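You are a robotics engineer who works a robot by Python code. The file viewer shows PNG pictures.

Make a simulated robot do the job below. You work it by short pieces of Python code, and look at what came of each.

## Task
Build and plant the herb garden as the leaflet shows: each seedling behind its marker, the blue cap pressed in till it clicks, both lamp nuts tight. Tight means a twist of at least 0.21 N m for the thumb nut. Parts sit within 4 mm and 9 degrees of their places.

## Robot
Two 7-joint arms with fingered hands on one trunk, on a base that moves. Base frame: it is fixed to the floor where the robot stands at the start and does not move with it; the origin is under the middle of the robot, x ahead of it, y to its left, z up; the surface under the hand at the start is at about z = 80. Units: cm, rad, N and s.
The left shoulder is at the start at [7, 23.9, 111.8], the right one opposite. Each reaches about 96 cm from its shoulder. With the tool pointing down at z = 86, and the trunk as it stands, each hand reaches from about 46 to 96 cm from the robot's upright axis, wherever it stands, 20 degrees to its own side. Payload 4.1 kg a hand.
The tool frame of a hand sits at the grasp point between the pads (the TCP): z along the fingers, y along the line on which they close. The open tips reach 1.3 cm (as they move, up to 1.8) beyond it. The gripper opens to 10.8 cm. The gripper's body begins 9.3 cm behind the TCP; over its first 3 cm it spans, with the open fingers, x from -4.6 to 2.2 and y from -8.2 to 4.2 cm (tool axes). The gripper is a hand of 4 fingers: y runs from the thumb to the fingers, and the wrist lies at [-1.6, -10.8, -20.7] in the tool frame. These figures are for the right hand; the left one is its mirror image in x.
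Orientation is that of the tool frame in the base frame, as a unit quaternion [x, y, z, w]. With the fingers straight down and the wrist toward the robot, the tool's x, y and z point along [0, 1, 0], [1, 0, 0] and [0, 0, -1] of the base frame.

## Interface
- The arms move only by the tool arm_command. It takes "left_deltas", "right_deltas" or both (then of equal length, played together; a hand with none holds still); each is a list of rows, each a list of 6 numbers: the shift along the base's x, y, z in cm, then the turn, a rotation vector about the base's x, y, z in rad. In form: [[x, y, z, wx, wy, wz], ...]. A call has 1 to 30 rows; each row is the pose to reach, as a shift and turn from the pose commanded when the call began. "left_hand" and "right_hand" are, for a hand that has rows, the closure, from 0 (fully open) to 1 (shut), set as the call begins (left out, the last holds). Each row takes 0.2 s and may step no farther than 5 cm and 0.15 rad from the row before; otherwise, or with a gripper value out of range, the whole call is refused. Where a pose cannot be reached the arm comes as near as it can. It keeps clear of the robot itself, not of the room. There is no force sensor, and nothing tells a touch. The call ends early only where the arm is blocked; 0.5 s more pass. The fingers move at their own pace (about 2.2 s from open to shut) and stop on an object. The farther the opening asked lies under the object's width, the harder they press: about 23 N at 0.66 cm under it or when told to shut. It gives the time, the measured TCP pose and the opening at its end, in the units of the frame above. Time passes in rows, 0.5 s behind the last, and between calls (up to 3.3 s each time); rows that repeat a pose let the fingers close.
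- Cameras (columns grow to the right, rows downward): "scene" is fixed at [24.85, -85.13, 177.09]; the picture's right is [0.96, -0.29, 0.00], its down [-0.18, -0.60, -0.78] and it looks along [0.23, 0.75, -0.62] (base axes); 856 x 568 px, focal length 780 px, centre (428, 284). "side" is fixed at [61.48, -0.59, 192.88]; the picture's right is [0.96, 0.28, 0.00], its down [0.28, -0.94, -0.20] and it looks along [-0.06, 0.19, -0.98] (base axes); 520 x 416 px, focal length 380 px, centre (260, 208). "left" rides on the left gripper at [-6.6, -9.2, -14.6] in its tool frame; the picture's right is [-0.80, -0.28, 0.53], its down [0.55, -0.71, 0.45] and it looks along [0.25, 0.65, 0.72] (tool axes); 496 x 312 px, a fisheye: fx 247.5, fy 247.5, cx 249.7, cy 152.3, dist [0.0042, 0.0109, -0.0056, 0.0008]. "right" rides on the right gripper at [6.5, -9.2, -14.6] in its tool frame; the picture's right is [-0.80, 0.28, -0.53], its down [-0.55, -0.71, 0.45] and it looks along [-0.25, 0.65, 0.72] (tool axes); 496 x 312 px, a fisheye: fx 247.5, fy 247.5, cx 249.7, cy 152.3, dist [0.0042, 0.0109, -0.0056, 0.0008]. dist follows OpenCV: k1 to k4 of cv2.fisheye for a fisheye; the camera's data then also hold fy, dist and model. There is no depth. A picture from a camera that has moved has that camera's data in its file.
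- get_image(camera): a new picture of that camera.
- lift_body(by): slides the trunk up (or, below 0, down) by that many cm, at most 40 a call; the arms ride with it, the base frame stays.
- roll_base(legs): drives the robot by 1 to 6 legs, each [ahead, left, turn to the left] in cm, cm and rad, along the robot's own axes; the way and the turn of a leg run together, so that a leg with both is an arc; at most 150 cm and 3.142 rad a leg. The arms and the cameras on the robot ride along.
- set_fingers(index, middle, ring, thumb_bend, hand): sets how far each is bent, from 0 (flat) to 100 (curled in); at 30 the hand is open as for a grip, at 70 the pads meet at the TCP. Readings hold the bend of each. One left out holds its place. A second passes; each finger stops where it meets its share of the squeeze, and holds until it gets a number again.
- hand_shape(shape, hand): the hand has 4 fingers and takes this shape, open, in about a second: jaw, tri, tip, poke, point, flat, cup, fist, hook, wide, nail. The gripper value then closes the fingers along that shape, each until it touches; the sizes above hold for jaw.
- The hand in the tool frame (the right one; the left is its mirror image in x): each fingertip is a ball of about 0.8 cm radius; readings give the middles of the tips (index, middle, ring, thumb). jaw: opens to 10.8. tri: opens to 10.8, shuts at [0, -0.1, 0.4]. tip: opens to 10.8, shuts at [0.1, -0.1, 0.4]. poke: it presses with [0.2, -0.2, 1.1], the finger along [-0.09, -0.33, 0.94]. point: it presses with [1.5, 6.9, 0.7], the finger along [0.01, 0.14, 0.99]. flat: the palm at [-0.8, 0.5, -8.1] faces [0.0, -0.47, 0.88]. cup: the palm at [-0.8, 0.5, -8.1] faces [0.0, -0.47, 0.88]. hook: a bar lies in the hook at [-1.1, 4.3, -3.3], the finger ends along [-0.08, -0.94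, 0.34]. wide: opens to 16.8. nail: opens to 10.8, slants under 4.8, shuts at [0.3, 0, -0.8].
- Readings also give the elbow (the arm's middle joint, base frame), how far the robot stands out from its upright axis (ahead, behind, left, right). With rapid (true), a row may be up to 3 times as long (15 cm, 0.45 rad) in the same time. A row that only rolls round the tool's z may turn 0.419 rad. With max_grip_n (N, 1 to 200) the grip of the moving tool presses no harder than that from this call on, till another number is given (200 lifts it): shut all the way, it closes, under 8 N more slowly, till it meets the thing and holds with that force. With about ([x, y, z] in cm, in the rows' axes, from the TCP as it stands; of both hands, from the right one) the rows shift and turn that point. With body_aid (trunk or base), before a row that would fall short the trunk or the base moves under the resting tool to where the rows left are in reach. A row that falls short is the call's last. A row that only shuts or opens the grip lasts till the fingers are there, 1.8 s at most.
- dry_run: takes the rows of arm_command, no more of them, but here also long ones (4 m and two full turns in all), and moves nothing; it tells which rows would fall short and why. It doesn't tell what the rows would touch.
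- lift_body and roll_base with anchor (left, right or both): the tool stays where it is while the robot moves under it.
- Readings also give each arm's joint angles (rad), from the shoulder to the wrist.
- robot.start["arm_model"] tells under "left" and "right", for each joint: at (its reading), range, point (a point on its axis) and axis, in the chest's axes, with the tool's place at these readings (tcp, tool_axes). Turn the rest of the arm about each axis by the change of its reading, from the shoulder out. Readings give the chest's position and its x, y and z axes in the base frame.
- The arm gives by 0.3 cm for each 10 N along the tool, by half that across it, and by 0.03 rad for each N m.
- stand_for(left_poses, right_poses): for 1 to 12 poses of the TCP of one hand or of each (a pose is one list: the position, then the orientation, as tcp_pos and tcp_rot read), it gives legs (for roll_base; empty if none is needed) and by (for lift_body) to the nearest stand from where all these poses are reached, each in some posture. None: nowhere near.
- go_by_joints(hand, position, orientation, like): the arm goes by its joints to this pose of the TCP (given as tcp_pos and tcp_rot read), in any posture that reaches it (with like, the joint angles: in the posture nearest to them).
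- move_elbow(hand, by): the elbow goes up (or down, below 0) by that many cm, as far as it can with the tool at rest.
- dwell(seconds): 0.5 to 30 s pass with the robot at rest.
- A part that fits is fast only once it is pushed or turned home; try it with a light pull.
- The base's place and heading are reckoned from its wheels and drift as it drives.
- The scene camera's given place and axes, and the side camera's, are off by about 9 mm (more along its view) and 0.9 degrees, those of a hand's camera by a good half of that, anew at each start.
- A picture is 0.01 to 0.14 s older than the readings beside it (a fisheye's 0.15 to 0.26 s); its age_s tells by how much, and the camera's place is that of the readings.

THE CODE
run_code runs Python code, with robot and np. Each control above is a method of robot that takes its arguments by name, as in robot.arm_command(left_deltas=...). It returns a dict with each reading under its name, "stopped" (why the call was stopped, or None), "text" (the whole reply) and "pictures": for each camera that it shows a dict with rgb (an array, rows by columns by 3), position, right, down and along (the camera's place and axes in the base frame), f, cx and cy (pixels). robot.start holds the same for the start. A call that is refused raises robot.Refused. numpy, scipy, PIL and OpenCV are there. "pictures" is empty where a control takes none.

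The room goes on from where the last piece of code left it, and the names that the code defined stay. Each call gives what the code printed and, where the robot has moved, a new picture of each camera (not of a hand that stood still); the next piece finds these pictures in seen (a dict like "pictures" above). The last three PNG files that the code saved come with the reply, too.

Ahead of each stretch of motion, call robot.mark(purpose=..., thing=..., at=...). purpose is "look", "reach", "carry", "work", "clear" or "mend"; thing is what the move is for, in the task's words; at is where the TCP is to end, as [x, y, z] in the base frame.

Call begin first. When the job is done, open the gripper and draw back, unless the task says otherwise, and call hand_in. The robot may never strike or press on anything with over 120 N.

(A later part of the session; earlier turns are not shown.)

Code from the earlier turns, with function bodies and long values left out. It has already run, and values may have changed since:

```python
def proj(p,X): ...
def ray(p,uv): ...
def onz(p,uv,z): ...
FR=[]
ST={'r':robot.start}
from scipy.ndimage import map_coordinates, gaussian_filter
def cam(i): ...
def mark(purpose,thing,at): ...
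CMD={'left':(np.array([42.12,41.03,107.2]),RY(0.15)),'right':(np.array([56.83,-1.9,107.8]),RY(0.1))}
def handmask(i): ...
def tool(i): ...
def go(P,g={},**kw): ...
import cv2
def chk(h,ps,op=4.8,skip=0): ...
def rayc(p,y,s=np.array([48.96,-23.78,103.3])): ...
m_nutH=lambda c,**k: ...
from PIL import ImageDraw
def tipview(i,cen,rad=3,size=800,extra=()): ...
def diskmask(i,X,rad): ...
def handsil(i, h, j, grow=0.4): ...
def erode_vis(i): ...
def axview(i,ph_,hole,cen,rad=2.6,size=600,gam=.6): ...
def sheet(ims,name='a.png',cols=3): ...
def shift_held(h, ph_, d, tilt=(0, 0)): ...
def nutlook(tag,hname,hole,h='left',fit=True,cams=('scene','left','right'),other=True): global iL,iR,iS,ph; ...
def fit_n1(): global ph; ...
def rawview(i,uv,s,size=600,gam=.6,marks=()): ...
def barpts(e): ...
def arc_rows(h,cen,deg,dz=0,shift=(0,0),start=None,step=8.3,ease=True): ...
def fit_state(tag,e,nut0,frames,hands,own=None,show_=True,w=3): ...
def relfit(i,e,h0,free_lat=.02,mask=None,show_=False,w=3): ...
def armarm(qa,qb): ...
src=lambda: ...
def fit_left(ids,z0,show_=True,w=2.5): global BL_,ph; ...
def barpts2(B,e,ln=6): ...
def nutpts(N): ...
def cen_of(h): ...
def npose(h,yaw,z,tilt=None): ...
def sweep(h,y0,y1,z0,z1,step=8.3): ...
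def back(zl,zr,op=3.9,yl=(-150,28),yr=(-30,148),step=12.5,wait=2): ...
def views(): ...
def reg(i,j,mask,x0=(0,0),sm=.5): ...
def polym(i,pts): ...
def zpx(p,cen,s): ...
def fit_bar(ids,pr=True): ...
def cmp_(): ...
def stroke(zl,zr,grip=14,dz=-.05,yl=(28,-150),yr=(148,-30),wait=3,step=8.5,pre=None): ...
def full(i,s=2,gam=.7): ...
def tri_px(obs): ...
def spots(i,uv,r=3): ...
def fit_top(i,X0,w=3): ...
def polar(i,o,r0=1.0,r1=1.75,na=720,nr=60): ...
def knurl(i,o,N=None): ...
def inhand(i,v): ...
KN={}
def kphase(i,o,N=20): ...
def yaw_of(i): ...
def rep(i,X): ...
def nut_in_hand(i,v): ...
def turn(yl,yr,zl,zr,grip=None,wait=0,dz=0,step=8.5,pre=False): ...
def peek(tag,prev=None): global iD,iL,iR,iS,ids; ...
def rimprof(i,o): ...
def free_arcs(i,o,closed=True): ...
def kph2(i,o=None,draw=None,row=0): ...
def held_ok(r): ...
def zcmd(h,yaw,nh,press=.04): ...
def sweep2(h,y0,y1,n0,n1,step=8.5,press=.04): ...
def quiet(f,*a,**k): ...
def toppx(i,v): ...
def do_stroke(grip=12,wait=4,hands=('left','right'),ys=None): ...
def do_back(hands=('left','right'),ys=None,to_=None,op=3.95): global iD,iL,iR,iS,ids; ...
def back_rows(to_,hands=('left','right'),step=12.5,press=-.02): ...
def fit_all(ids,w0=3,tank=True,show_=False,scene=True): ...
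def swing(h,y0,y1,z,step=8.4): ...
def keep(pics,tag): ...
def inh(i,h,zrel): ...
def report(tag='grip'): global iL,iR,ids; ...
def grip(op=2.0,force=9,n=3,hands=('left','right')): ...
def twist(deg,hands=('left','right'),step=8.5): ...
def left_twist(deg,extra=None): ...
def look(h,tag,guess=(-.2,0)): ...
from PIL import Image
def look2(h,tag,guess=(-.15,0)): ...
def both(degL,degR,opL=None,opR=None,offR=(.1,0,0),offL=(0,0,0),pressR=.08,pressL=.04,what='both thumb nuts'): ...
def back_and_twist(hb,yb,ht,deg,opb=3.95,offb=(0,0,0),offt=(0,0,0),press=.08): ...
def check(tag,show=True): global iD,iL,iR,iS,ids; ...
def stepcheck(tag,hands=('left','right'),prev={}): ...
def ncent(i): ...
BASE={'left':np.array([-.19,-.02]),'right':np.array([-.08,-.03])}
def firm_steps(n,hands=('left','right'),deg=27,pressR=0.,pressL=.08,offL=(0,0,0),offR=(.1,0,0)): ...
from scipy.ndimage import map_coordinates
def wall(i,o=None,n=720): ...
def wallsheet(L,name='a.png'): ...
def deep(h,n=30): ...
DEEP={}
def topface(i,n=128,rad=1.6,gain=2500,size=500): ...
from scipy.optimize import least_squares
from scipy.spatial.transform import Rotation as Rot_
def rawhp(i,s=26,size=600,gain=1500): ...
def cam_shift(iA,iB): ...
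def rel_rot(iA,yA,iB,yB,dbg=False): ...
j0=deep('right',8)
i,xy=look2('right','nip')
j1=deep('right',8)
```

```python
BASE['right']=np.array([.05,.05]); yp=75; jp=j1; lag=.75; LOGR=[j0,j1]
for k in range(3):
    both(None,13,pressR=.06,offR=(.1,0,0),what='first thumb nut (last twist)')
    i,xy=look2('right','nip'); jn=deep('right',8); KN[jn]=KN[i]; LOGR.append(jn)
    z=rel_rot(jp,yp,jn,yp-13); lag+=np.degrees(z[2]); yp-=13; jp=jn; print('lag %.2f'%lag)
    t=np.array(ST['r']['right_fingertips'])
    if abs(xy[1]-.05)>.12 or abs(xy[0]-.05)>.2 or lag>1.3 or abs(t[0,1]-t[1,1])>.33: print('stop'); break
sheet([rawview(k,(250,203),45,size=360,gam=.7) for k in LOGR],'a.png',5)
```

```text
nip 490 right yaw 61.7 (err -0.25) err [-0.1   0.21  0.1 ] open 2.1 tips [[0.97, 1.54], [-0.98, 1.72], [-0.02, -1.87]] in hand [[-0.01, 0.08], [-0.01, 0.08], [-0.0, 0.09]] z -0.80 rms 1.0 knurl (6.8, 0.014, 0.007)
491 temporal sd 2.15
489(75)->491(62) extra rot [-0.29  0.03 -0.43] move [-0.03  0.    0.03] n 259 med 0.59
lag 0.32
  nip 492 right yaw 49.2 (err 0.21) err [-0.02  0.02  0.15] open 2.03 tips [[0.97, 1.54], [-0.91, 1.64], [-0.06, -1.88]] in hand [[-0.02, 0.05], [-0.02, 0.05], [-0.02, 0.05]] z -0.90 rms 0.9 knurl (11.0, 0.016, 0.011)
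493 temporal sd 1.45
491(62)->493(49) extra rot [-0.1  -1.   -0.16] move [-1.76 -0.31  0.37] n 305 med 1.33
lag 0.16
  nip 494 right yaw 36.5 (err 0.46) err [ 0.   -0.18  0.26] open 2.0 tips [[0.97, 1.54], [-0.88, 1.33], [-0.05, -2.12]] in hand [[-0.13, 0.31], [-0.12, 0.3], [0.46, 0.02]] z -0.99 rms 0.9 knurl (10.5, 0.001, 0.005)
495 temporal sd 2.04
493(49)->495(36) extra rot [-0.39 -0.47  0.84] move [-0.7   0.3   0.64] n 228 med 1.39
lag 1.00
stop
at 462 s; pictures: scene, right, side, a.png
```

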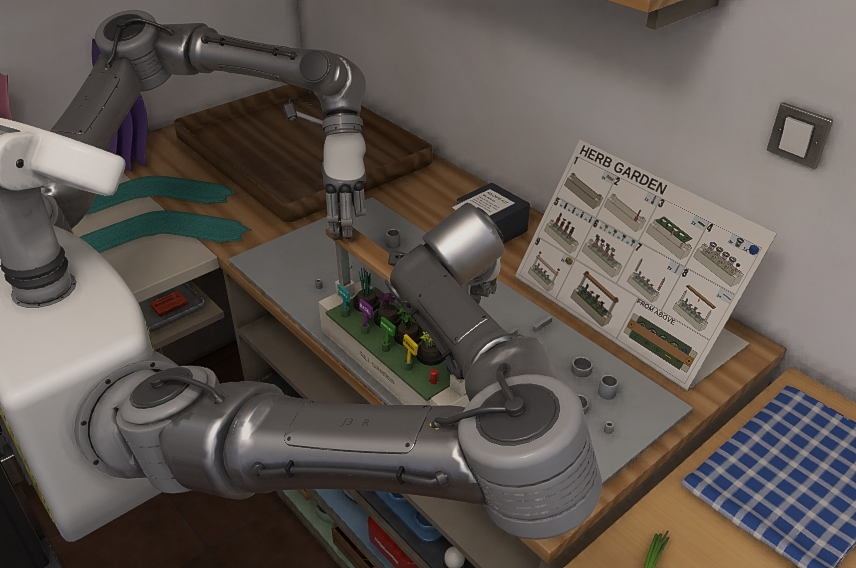

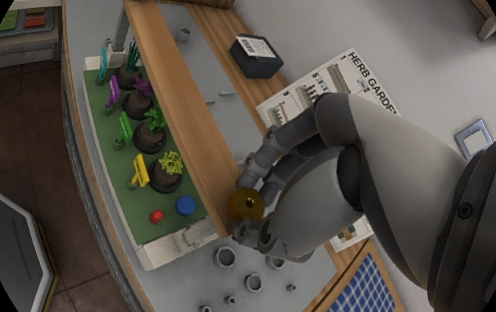

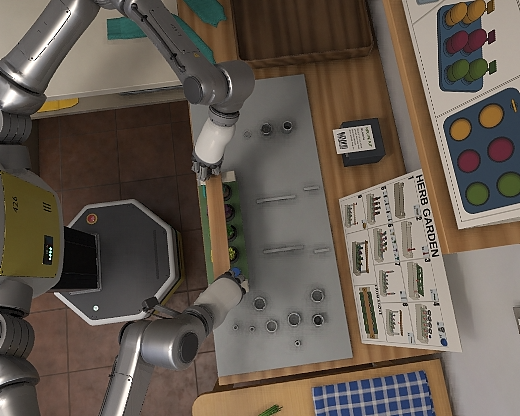

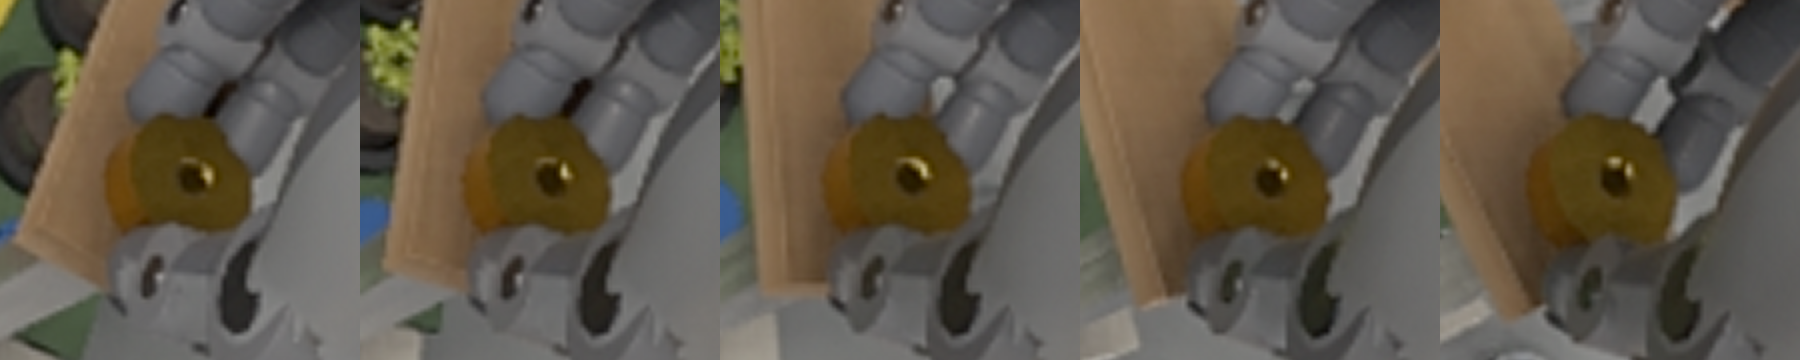

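```python
jA=deep('right',12); KN[jA]=KN[LOGR[-1]]
mark('clear','thumb nut',CMD['right'][0])
quiet(go,{'right':[CMD['right']]*2},{'right':1-3.8/10.8})
jB=deep('right',12)
z=rel_rot(jA,36,jB,36); z=cam_shift(jA,jB)
i,xy=look2('right','open'); KN[jB]=KN[i]
L=[474]+LOGR+[jB]
W=Image.new('RGB',(1800,130*len(L))); dr=ImageDraw.Draw(W)
for r_,k in enumerate(L): print(k,kph2(k,draw=(W,dr),row=r_))
W.save('a.png')
```

```text
496 temporal sd 1.86
497 temporal sd 2.17
496(36)->497(36) extra rot [ 0.29 -0.01 -1.23] move [-0.09  0.34  0.02] n 306 med 0.45
  shift 496->497 rot deg [ 0.31  0.01 -1.22] tcp move [-0.05  0.33  0.02] n 493 med res 0.57
  open 498 right yaw 35.8 (err -0.27) err [0.04 0.15 0.16] open 3.62 tips [[0.97, 2.61], [-0.88, 2.73], [-0.23, -2.7]] in hand [[-0.29, -0.01], [-0.29, -0.01], [0.36, -0.09]] z -0.93 rms 0.9 knurl (9.1, 0.012, 0.002)
474 (10.0, 0.009, 0.003)
487 (1.3, 0.002, 0.005)
489 (17.3, 0.012, 0.005)
491 (6.9, 0.014, 0.007)
493 (10.8, 0.016, 0.011)
495 (11.1, 0.001, 0.005)
497 (9.1, 0.012, 0.002)
at 464 s; pictures: scene, right, side, b.png, a.png
```

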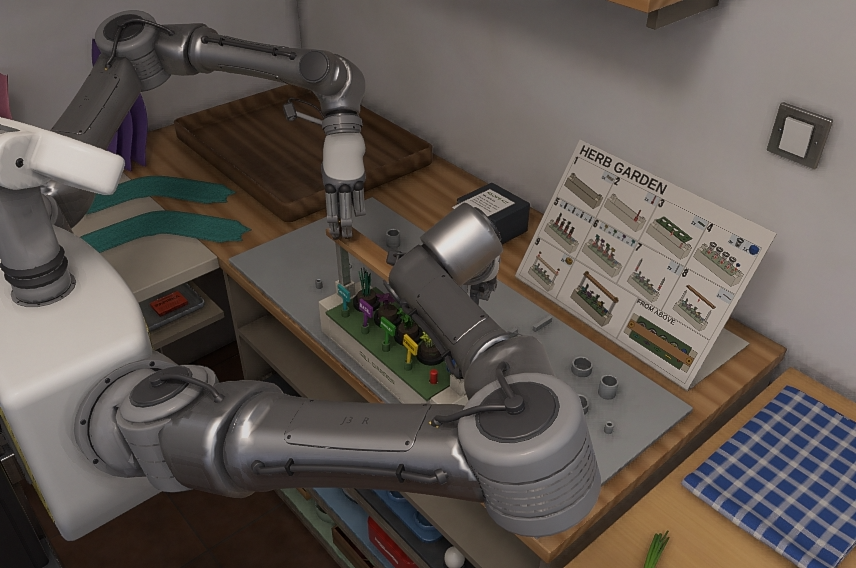

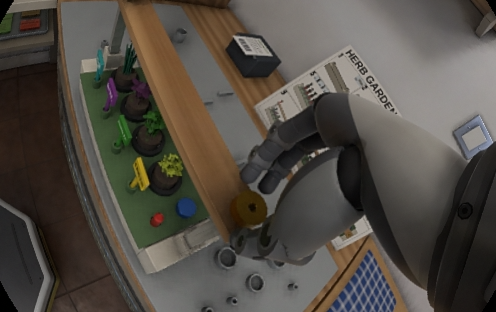

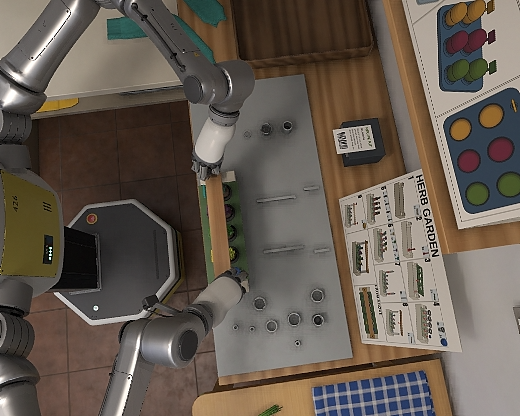

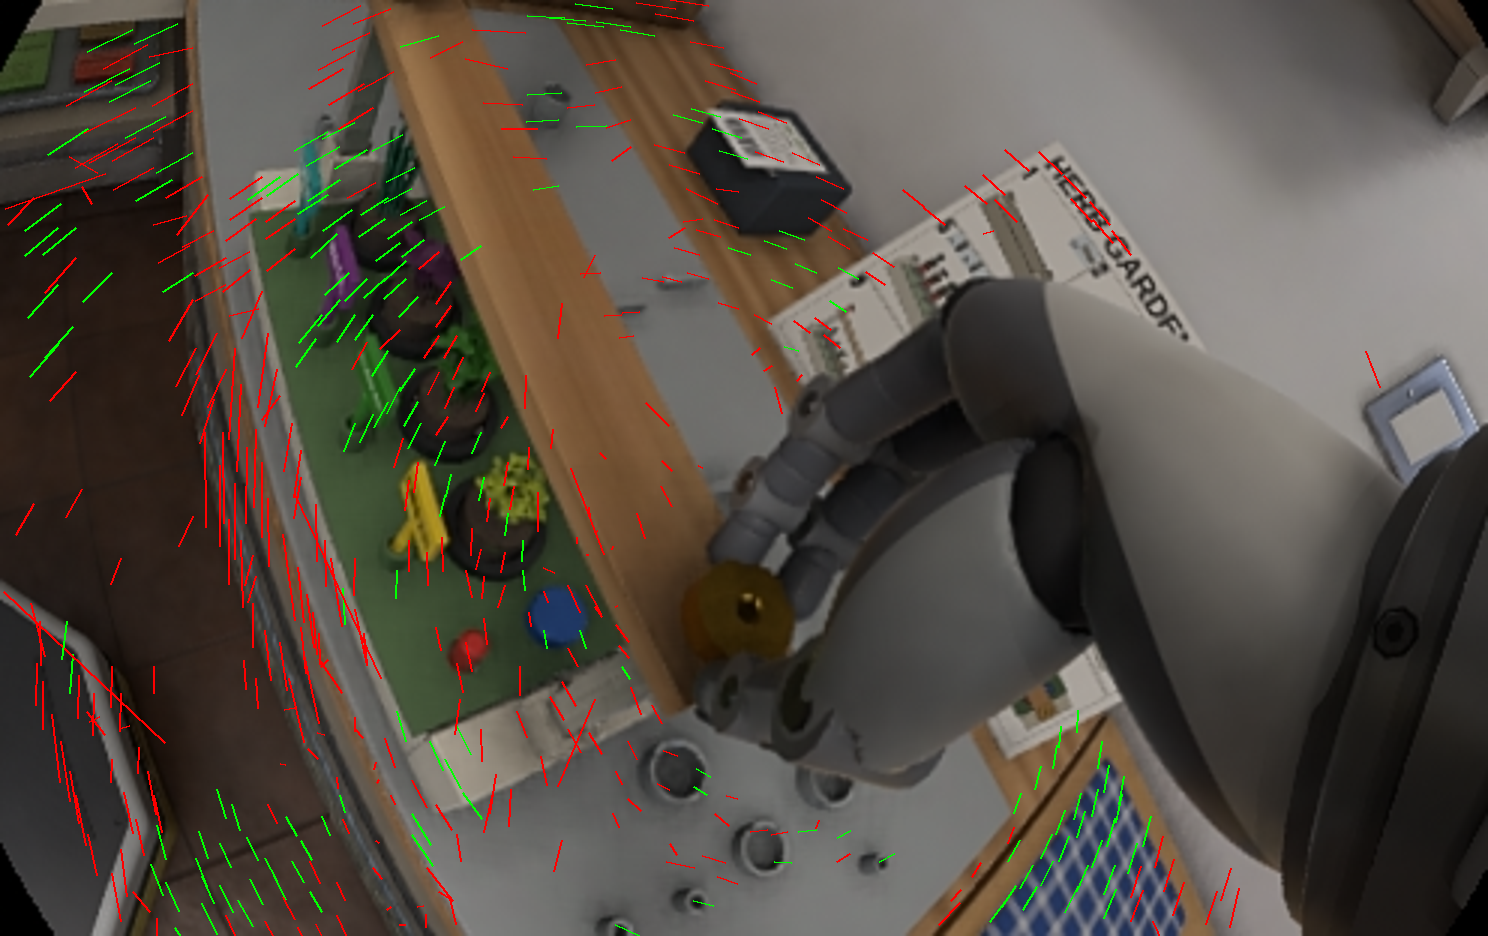

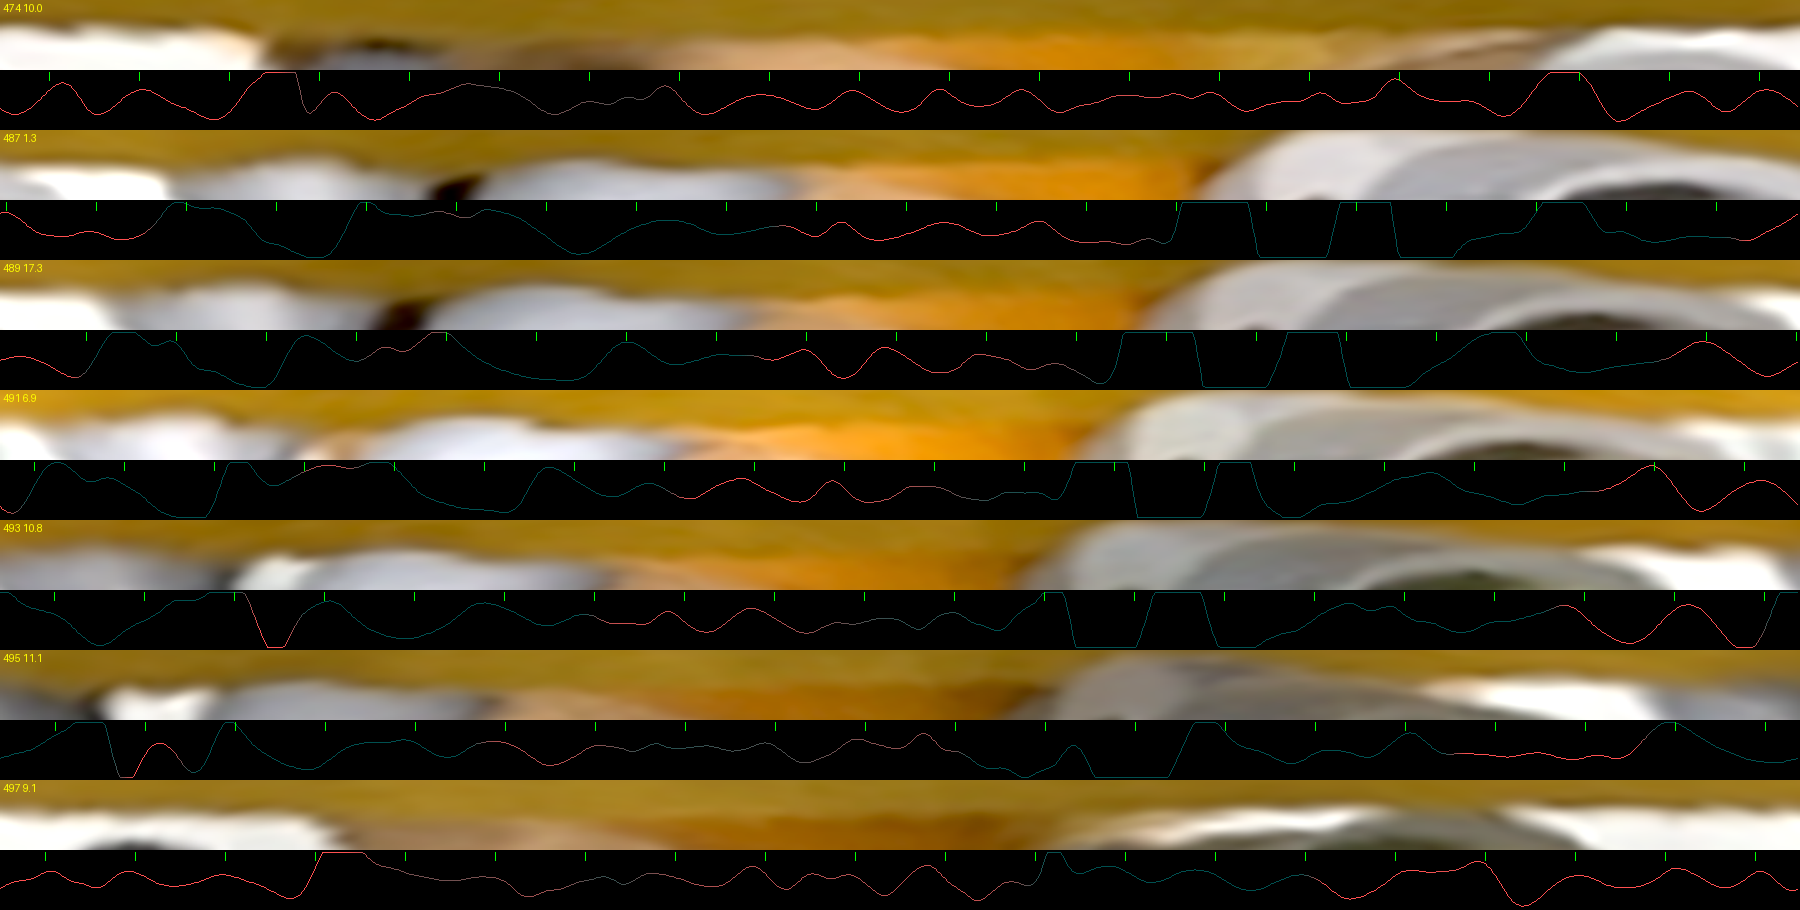

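```python
for a in [(439,61,491,62),(439,61,464,55),(464,55,491,62),(464,55,493,49),(438,88,487,88),(462,86,487,88),(474,88,487,88),(497,36,441,34),(497,36,466,24),(497,36,493,49)]: rel_rot(*a)
print({k:type(v) for k,v in FR[497].items()})
L=[(i,FR[i].get('tag'),round(float(yaw_of(i)),1)) for i in range(385,431) if FR[i].get('model')=='fisheye' and tool(i)[0][1]<-10]
print(L)
```

```text
439(61)->491(62) extra rot [-0.25  0.14  0.17] move [ 0.11  0.04 -0.08] n 368 med 0.43
439(61)->464(55) extra rot [-0.36 -0.3   0.44] move [-0.08  0.04  0.07] n 323 med 0.53
464(55)->491(62) extra rot [-0.05  0.85 -0.27] move [ 0.93  0.2  -0.08] n 381 med 0.83
464(55)->493(49) extra rot [-0.09 -0.12 -0.23] move [-0.53  0.04  0.15] n 324 med 0.79
438(88)->487(88) extra rot [-0.12 -0.01  0.2 ] move [-0.07  0.02 -0.02] n 288 med 0.29
462(86)->487(88) extra rot [ 0.15 -0.27 -0.27] move [-0.01  0.05 -0.09] n 280 med 0.40
474(88)->487(88) extra rot [-0.07  0.04 -0.12] move [-0.03  0.1   0.  ] n 313 med 0.25
497(36)->441(34) extra rot [-0.03 -0.04 -0.09] move [-0.09  0.02  0.03] n 326 med 0.84
497(36)->466(24) extra rot [-0.5  -0.19  0.97] move [ 0.08 -0.43  0.21] n 239 med 2.04
497(36)->493(49) extra rot [-0.26  0.4   0.35] move [ 0.62  0.14 -0.11] n 307 med 1.15
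{'position': <class 'numpy.ndarray'>, 'right': <class 'numpy.ndarray'>, 'down': <class 'numpy.ndarray'>, 'along': <class 'numpy.ndarray'>, 'f': <class 'float'>, 'cx': <class 'float'>, 'cy': <class 'float'>, 'fy': <class 'float'>, 'dist': <class 'numpy.ndarray'>, 'model': <class 'str'>, 'age_s': <class 'float'>, 'rgb': <class 'numpy.ndarray'>, 'cam': <class 'str'>, 'tag': <class 'str'>, 'id': <class 'int'>, 'tcp': <class 'numpy.ndarray'>, 'rot': <class 'numpy.ndarray'>, 'tips': <class 'numpy.ndarray'>, 'T1': <class 'tuple'>, 'mask': <class 'numpy.ndarray'>}
[(388, 'back4', 148.1), (390, 'stroke', -30.3), (394, 'back', 147.8), (396, 'stroke', -29.9), (400, 'mishap2', -29.9), (404, 'mend2', -29.9), (408, 'mend3', 147.9), (412, 'regrip2', 147.8), (414, 'closed', 148.0), (416, '60', 88.2), (420, 't60', 88.3), (421, 'lowview', 88.2), (424, 'Ropen', 88.2), (428, 'resume', 88.2), (430, 'resume', 88.2)]
at 464 s; pictures: none, as the robot has not moved
```

```python
dL=np.array([.14,.22,0]); dR=np.array([-.1,-.07,0])
pL,RL=CMD['left']; pR,RR=CMD['right']
mark('reach','thumb nuts (check)',pR+dR)
quiet(go,{'left':[(pL+dL,RL)]*3,'right':[(pR+dR,RR)]*3},{'left':1-1.4/10.8,'right':1-1.4/10.8},max_grip_n=200)
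g0={h:look2(h,'grip') for h in('left','right')}
both(10,10,pressL=.12,pressR=.06,offL=np.array([0,.05,0])+dL,offR=np.array([.1,0,0])+dR,what='both thumb nuts (check that they are tight)')
g1={h:look2(h,'twist') for h in('left','right')}
rel_rot(g0['left'][0],-122.5,g1['left'][0],-132.5); rel_rot(g0['right'][0],36,g1['right'][0],26)
L=[485,g0['left'][0],g1['left'][0],497,g0['right'][0],g1['right'][0]]
W=Image.new('RGB',(1800,130*len(L))); dr=ImageDraw.Draw(W)
for r_,k in enumerate(L): kph2(k,draw=(W,dr),row=r_)
W.save('b.png'); sheet([rawview(k,(250,203),45,size=400,gam=.7) for k in L],'a.png',3)
```

```text
grip 499 left yaw -122.7 (err -0.11) err [-0.16  0.15 -0.08] open 2.34 tips [[-0.91, 1.54], [1.01, 1.47], [0.03, -1.96]] in hand [[-0.3, 0.05], [-0.3, 0.05], [-0.29, 0.04]] z -0.88 rms 1.4 knurl (8.8, 0.006, 0.003)
  grip 500 right yaw 35.8 (err -0.13) err [-0.03 -0.05  0.01] open 2.1 tips [[0.86, 1.63], [-1.06, 1.87], [-0.08, -2.01]] in hand [[-0.03, 0.02], [-0.03, 0.02], [-0.03, 0.02]] z -0.86 rms 0.9 knurl (6.3, 0.009, 0.008)
  twist 501 left yaw -132.4 (err 0.08) err [-0.02  0.06  0.11] open 2.03 tips [[-0.91, 1.54], [0.98, 1.45], [0.03, -1.96]] in hand [[-0.2, 0.0], [-0.21, 0.0], [-0.2, 0.0]] z -0.97 rms 0.9 knurl (11.4, 0.006, 0.004)
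  twist 502 right yaw 26.2 (err 0.23) err [-0.    0.08  0.08] open 1.87 tips [[0.97, 1.74], [-0.97, 1.64], [-0.08, -2.01]] in hand [[-0.04, 0.13], [-0.04, 0.13], [-0.04, 0.13]] z -0.84 rms 0.8 knurl (0.2, 0.005, 0.006)
499(-122.5)->501(-132.5) extra rot [0.08 0.01 1.04] move [ 0.25 -0.03  0.06] n 346 med 0.36
500(36)->502(26) extra rot [-0.04  0.26  0.47] move [-0.28  0.02  0.16] n 252 med 1.59
at 467 s; pictures: scene, right, left, side, b.png, a.png
```

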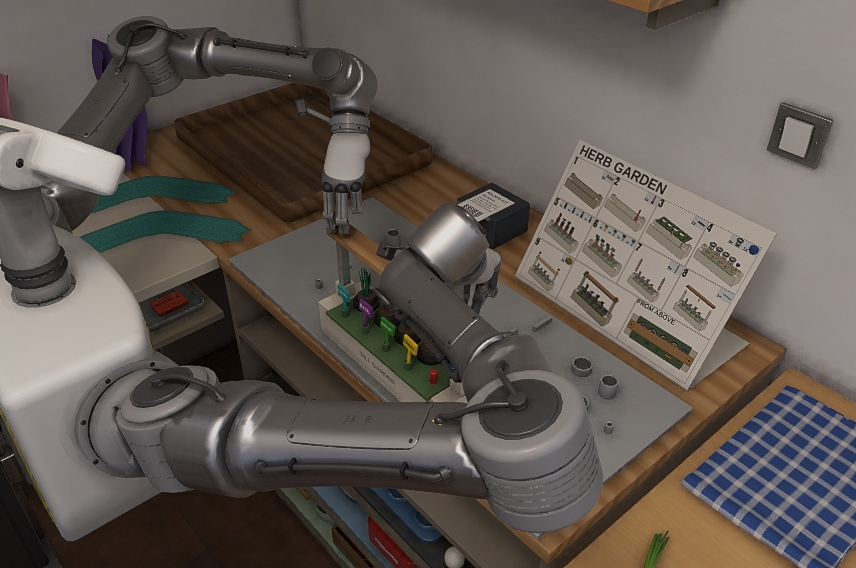

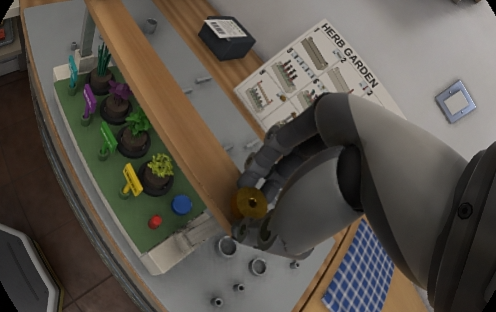

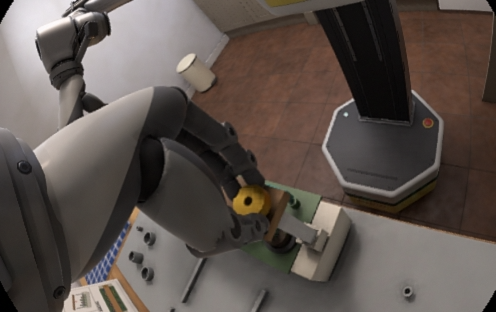

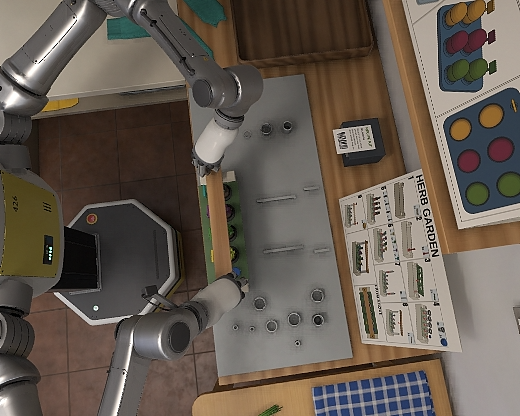

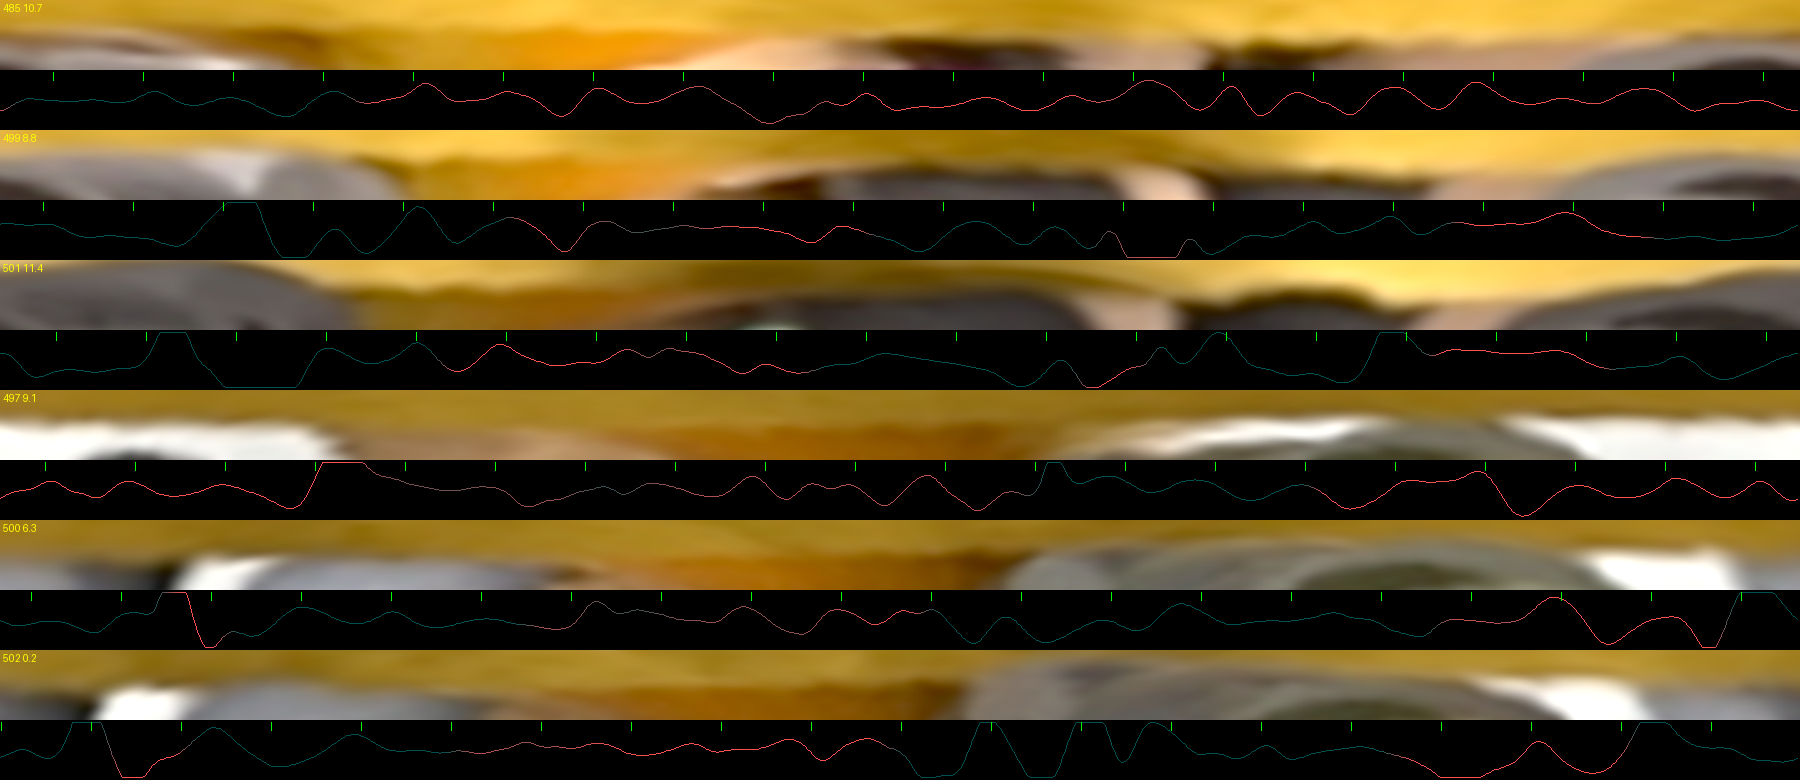

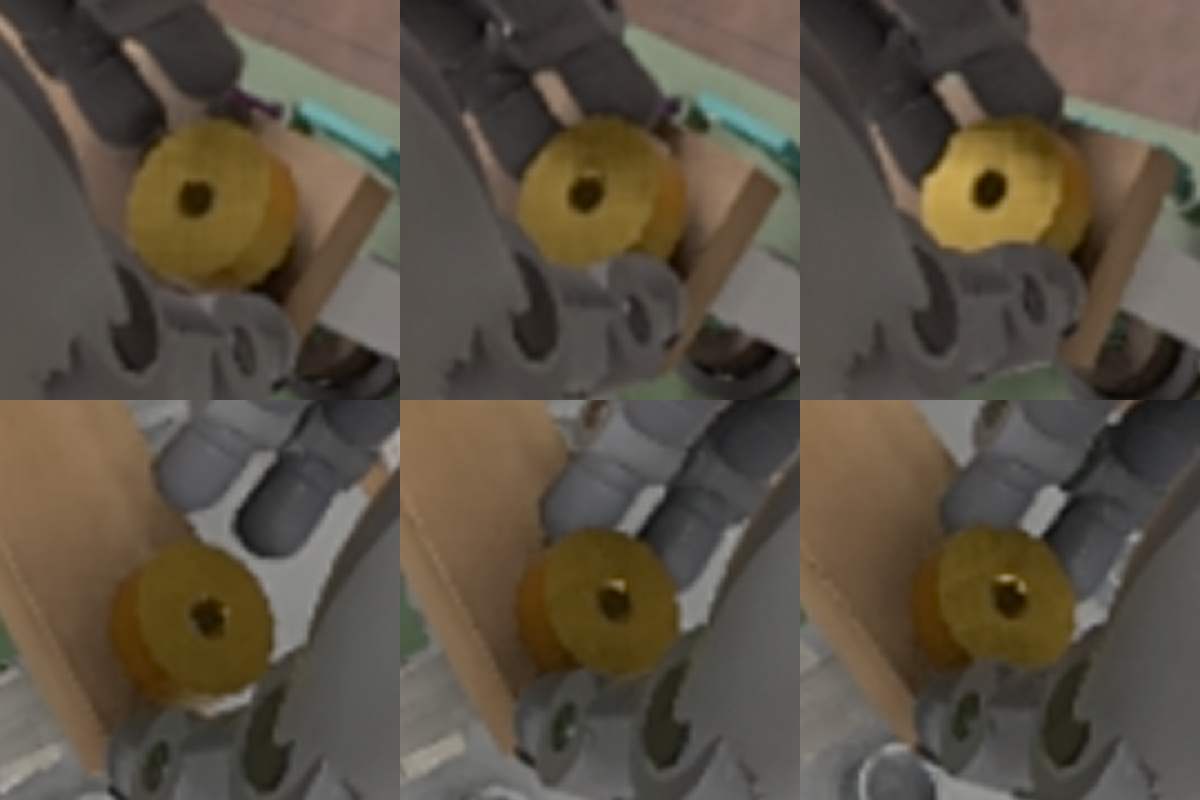

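```python
def rel_rot2(iA,yA,iB,yB,show=False):
    # only points of known depth: mat with its holders, the floor, the deck
    cA=dict(cam(iA)); tA=tool(iA)[0]; tB=tool(iB)[0]
    gy,gx=np.mgrid[0:312,0:496]; uv=np.stack([gx,gy],-1).astype(float); d=ray(cA,uv); o=np.array(cA['position'])
    with np.errstate(all='ignore'):
        s1=(81.6-o[2])/d[...,2]; X1=o+d*s1[...,None]; s0=(0-o[2])/d[...,2]
    ontab=(s1>0)&(X1[...,0]>41)&(X1[...,0]<100)&(abs(X1[...,1]+10)<110); s=np.where(ontab,s1,np.where((s0>0)&(s0<200),s0,100)); X=o+d*s[...,None]
    def mv(X,z):
        Rm=Rot_.from_rotvec(z[:3]).as_matrix()@Rot_.from_rotvec([0,0,np.radians(yB-yA)]).as_matrix(); return proj(cA,(X-tA-z[3:])@Rm+tA)
    z=np.zeros(6); A=cv2.cvtColor(FR[iA]['rgb'],cv2.COLOR_RGB2GRAY); B=cv2.cvtColor(FR[iB]['rgb'],cv2.COLOR_RGB2GRAY).astype('f4')
    hm=cv2.dilate(((handmask(iA)>0)|(np.hypot(gx-250,gy-152)>270)|(np.hypot(gx-250,gy-200)<35)).astype('u1'),np.ones((17,17),'u1'))
    w=mv(X,z).astype('f4'); Bw=cv2.remap(B,w[...,0],w[...,1],cv2.INTER_CUBIC); hb=cv2.remap(hm,w[...,0],w[...,1],cv2.INTER_NEAREST,borderMode=cv2.BORDER_CONSTANT,borderValue=1)
    m=(hm==0)&(cv2.dilate(hb,np.ones((7,7),'u1'))==0); Bw=np.clip(Bw*(A[m].mean()/Bw[m].mean()),0,255).astype('u1')
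    pts=cv2.goodFeaturesToTrack(A,300,.004,5,mask=m.astype('u1'),blockSize=5)
    q,st,er=cv2.calcOpticalFlowPyrLK(A,Bw,pts,None,winSize=(11,11),maxLevel=2,criteria=(3,60,.001)); b,s2,_=cv2.calcOpticalFlowPyrLK(Bw,A,q,None,winSize=(11,11),maxLevel=2,criteria=(3,60,.001))
    ok=(st[:,0]>0)&(np.linalg.norm(b-pts,axis=2)[:,0]<.15); p=pts[ok,0]; q=q[ok,0]
    Q=np.stack([map_coordinates(w[...,k],[q[:,1],q[:,0]],order=1) for k in(0,1)],-1); dp=ray(cA,p.astype(float)); s_=s[p[:,1].astype(int),p[:,0].astype(int)]
    # free inverse depth per point, with a prior
    def res(z):
        P0=mv(o+dp*s_[:,None],z); P1=mv(o+dp*(1/(1/s_+.004))[:,None],z); g=P1-P0; r=Q-P0; k=(r*g).sum(1)/((g*g).sum(1)+.15**2)
        return np.r_[(r-g*k[:,None]).ravel(),k*.15,(z[3:]-(tB-tA))/.4]
    z=least_squares(res,z,loss='soft_l1',f_scale=.3).x; sol=least_squares(res,z,loss='cauchy',f_scale=.2); z=sol.x
    r=np.linalg.norm(res(z)[:2*len(p)].reshape(-1,2),axis=1); C=np.linalg.inv(sol.jac.T@sol.jac)*.25**2
    print('%d(%g)->%d(%g)'%(iA,yA,iB,yB),'extra rot',np.degrees(z[:3]).round(2),'+-%.2f'%np.degrees(C[2,2]**.5),'move',z[3:].round(2),'n',len(p),'med %.2f'%np.median(r)); return z
for a in [(497,36,496,36),(497,36,500,36),(500,36,502,26),(497,36,502,26),(502,26,466,24),(497,36,441,34),(441,34,502,26),(497,36,493,49),(493,49,491,62),(491,62,489,75),(489,75,487,88),(485,-122.5,499,-122.5),(499,-122.5,501,-132.5)]: rel_rot2(*a)
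```

```text
497(36)->496(36) extra rot [-0.47 -0.29  1.18] +-0.02 move [ 0.05 -0.22 -0.34] n 257 med 0.19
497(36)->500(36) extra rot [-0.01 -0.03  0.06] +-0.01 move [-0.22 -0.2  -0.1 ] n 253 med 0.09
500(36)->502(26) extra rot [0.02 0.43 0.53] +-0.03 move [0.09 0.4  0.06] n 177 med 0.12
497(36)->502(26) extra rot [0.01 0.42 0.56] +-0.03 move [-0.15  0.23 -0.04] n 171 med 0.09
502(26)->466(24) extra rot [-0.5  -0.63  0.46] +-0.02 move [ 0.33 -0.2   0.17] n 230 med 0.11
497(36)->441(34) extra rot [-0.1  -0.   -0.14] +-0.02 move [-0.05  0.17  0.02] n 240 med 0.09
441(34)->502(26) extra rot [0.06 0.43 0.68] +-0.03 move [-0.1   0.09 -0.04] n 189 med 0.10
497(36)->493(49) extra rot [-0.24  0.02  0.25] +-0.04 move [ 0.02 -1.    0.04] n 125 med 0.14
493(49)->491(62) extra rot [ 0.11  0.27 -0.03] +-0.04 move [ 0.28 -0.51 -0.09] n 142 med 0.15
491(62)->489(75) extra rot [ 0.22 -0.07  0.42] +-0.05 move [ 0.2  -0.57  0.2 ] n 117 med 0.16
489(75)->487(88) extra rot [ 0.   -0.35 -0.73] +-0.05 move [ 0.47 -0.44 -0.06] n 113 med 0.17
485(-122.5)->499(-122.5) extra rot [-0.05  0.06 -0.01] +-0.02 move [ 0.2   0.29 -0.03] n 131 med 0.15
499(-122.5)->501(-132.5) extra rot [ 0.08 -0.01  1.08] +-0.04 move [ 0.57 -0.02  0.07] n 86 med 0.12
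at 467 s; pictures: none, as the robot has not moved
```

```python
q0={h:np.array(ST['r'][h+'_joint angles']) for h in('left','right')}
mark('clear','thumb nuts',CMD['right'][0])
quiet(go,{h:[CMD[h]]*2 for h in('left','right')},{'left':1-3.8/10.8,'right':1-3.8/10.8})
o2={}
for h,i0,y in(('left',501,-132.5),('right',502,26)):
    i,xy=look2(h,'open',guess=(-.3,0)); j=deep(h,12); KN[j]=KN[i]; o2[h]=j; print(kph2(j)); rel_rot2(j,y,i0,y); print(q0[h],np.array(ST['r'][h+'_joint angles'])-q0[h])
L=[447,473,485,o2['left'],430,452,474,497,o2['right']]
W=Image.new('RGB',(1800,130*len(L))); dr=ImageDraw.Draw(W)
for r_,k in enumerate(L): kph2(k,draw=(W,dr),row=r_)
W.save('b.png')
```

```text
open 503 left yaw -132.5 (err -0.03) err [-0.03  0.07  0.08] open 3.67 tips [[-0.94, 2.67], [1.03, 2.58], [0.17, -2.7]] in hand [[-0.06, -0.02], [-0.59, 0.15], [-0.07, -0.02]] z -1.00 rms 0.9 knurl (11.2, 0.008, 0.001)
504 temporal sd 3.16
(11.2, 0.007, 0.001)
504(-132.5)->501(-132.5) extra rot [-0.05 -0.2   1.07] +-0.03 move [-0.14  0.01  0.11] n 151 med 0.14
[ 1.72  1.04 -1.39  1.73  2.54 -1.38 -1.33] [-0. -0.  0. -0.  0. -0. -0.]
  open 505 right yaw 25.7 (err -0.24) err [-0.03  0.16  0.11] open 3.93 tips [[0.96, 2.58], [-0.87, 2.73], [-0.16, -2.75]] in hand [[-0.21, 0.09], [-0.21, 0.1], [-0.21, 0.1]] z -0.85 rms 0.8 knurl (17.6, 0.01, 0.002)
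506 temporal sd 2.81
(17.6, 0.01, 0.002)
506(26)->502(26) extra rot [0.29 0.35 0.68] +-0.02 move [-0.08 -0.25 -0.12] n 255 med 0.06
[ 1.66  1.47 -1.48  2.46  1.21 -0.96  1.08] [-0.   -0.01  0.    0.   -0.02 -0.01  0.02]
at 468 s; pictures: scene, right, left, side, b.png
```

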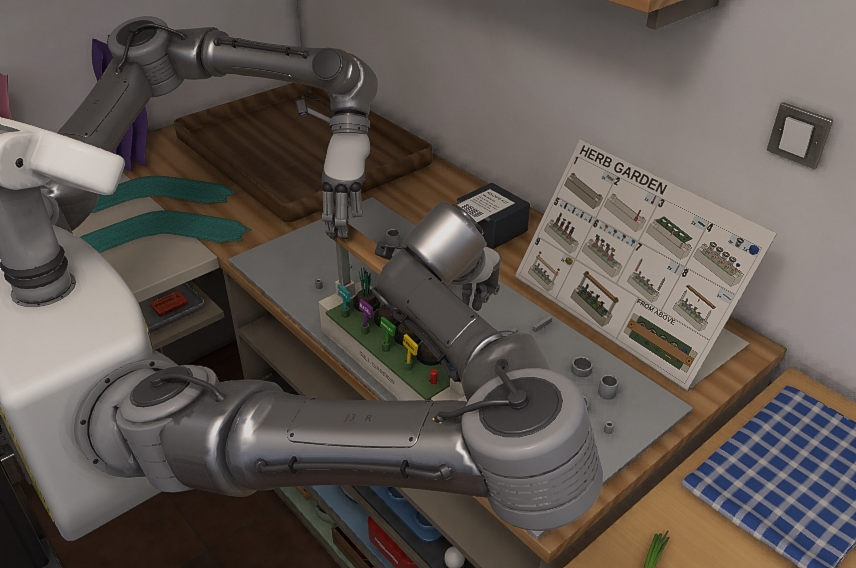

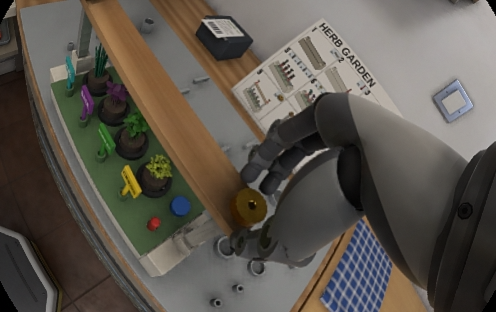

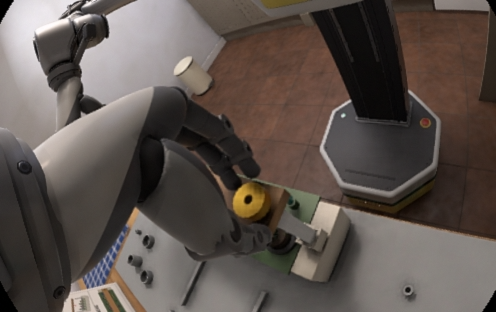

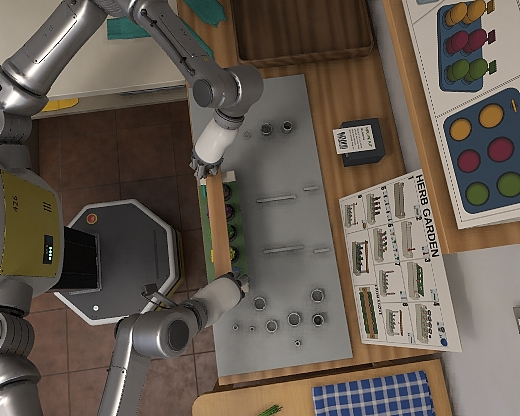

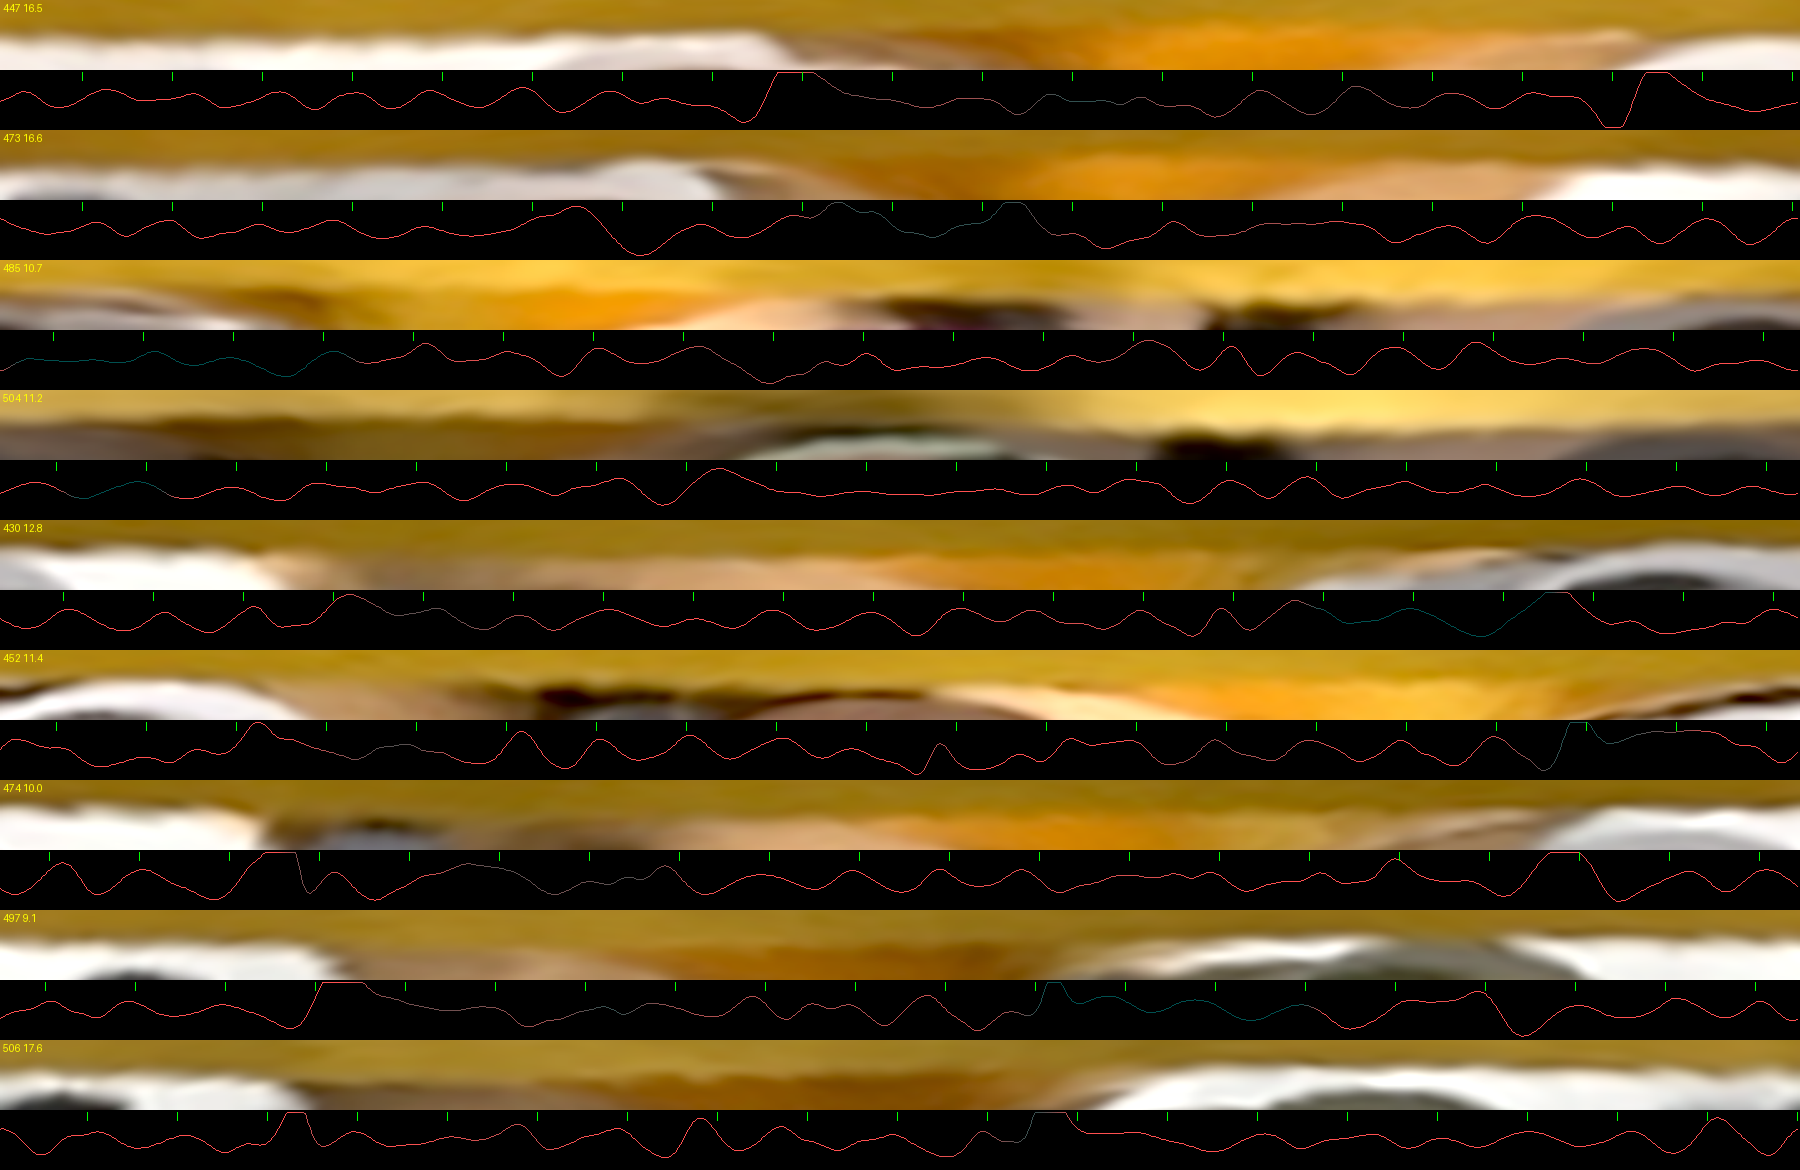

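```python
check('pre',show=False)
pR,RR=CMD['right']
mark('reach','first thumb nut',pR)
quiet(go,{'right':[(pR,RR)]*2},{'right':1.0},max_grip_n=200)
i,xy=look2('right','grip'); LOGR=[506,i]
rel_rot2(506,26,i,26)
sheet([rawview(k,(250,203),45,size=400,gam=.7) for k in LOGR],'a.png',3)
```

```text
pre 509 left yaw -132.5 (-0.03) err [-0.03  0.07  0.08] open 3.67 tips [[-0.94, 2.67], [1.03, 2.58], [0.17, -2.7]] 
     nut-hole [-0.05  0.1   0.79] in hand [-0.21 -0.13 -0.75] hole [ 48.21   5.77 102.46] phase (11.3, 0.008, 0.001)
  pre 510 right yaw 25.6 (-0.24) err [-0.03  0.16  0.11] open 3.93 tips [[0.96, 2.58], [-0.87, 2.73], [-0.16, -2.75]] 
     nut-hole [-0.1  -0.06  0.48] in hand [-0.24  0.12 -0.82] hole [ 47.98 -25.46 102.52] phase (17.3, 0.01, 0.002)
  tank [48.02 -9.99] -0.1 t 468.2
  grip 511 right yaw 25.7 (err -0.24) err [-0.04  0.13  0.09] open 2.11 tips [[0.88, 1.57], [-0.94, 1.62], [-0.14, -1.95]] in hand [[-0.11, 0.1], [-0.11, 0.1], [-0.11, 0.1]] z -0.84 rms 0.9 knurl (0.9, 0.014, 0.006)
506(26)->511(26) extra rot [-0.04  0.05 -0.02] +-0.01 move [-0.   -0.03 -0.02] n 276 med 0.09
at 470 s; pictures: scene, right, side, a.png
```

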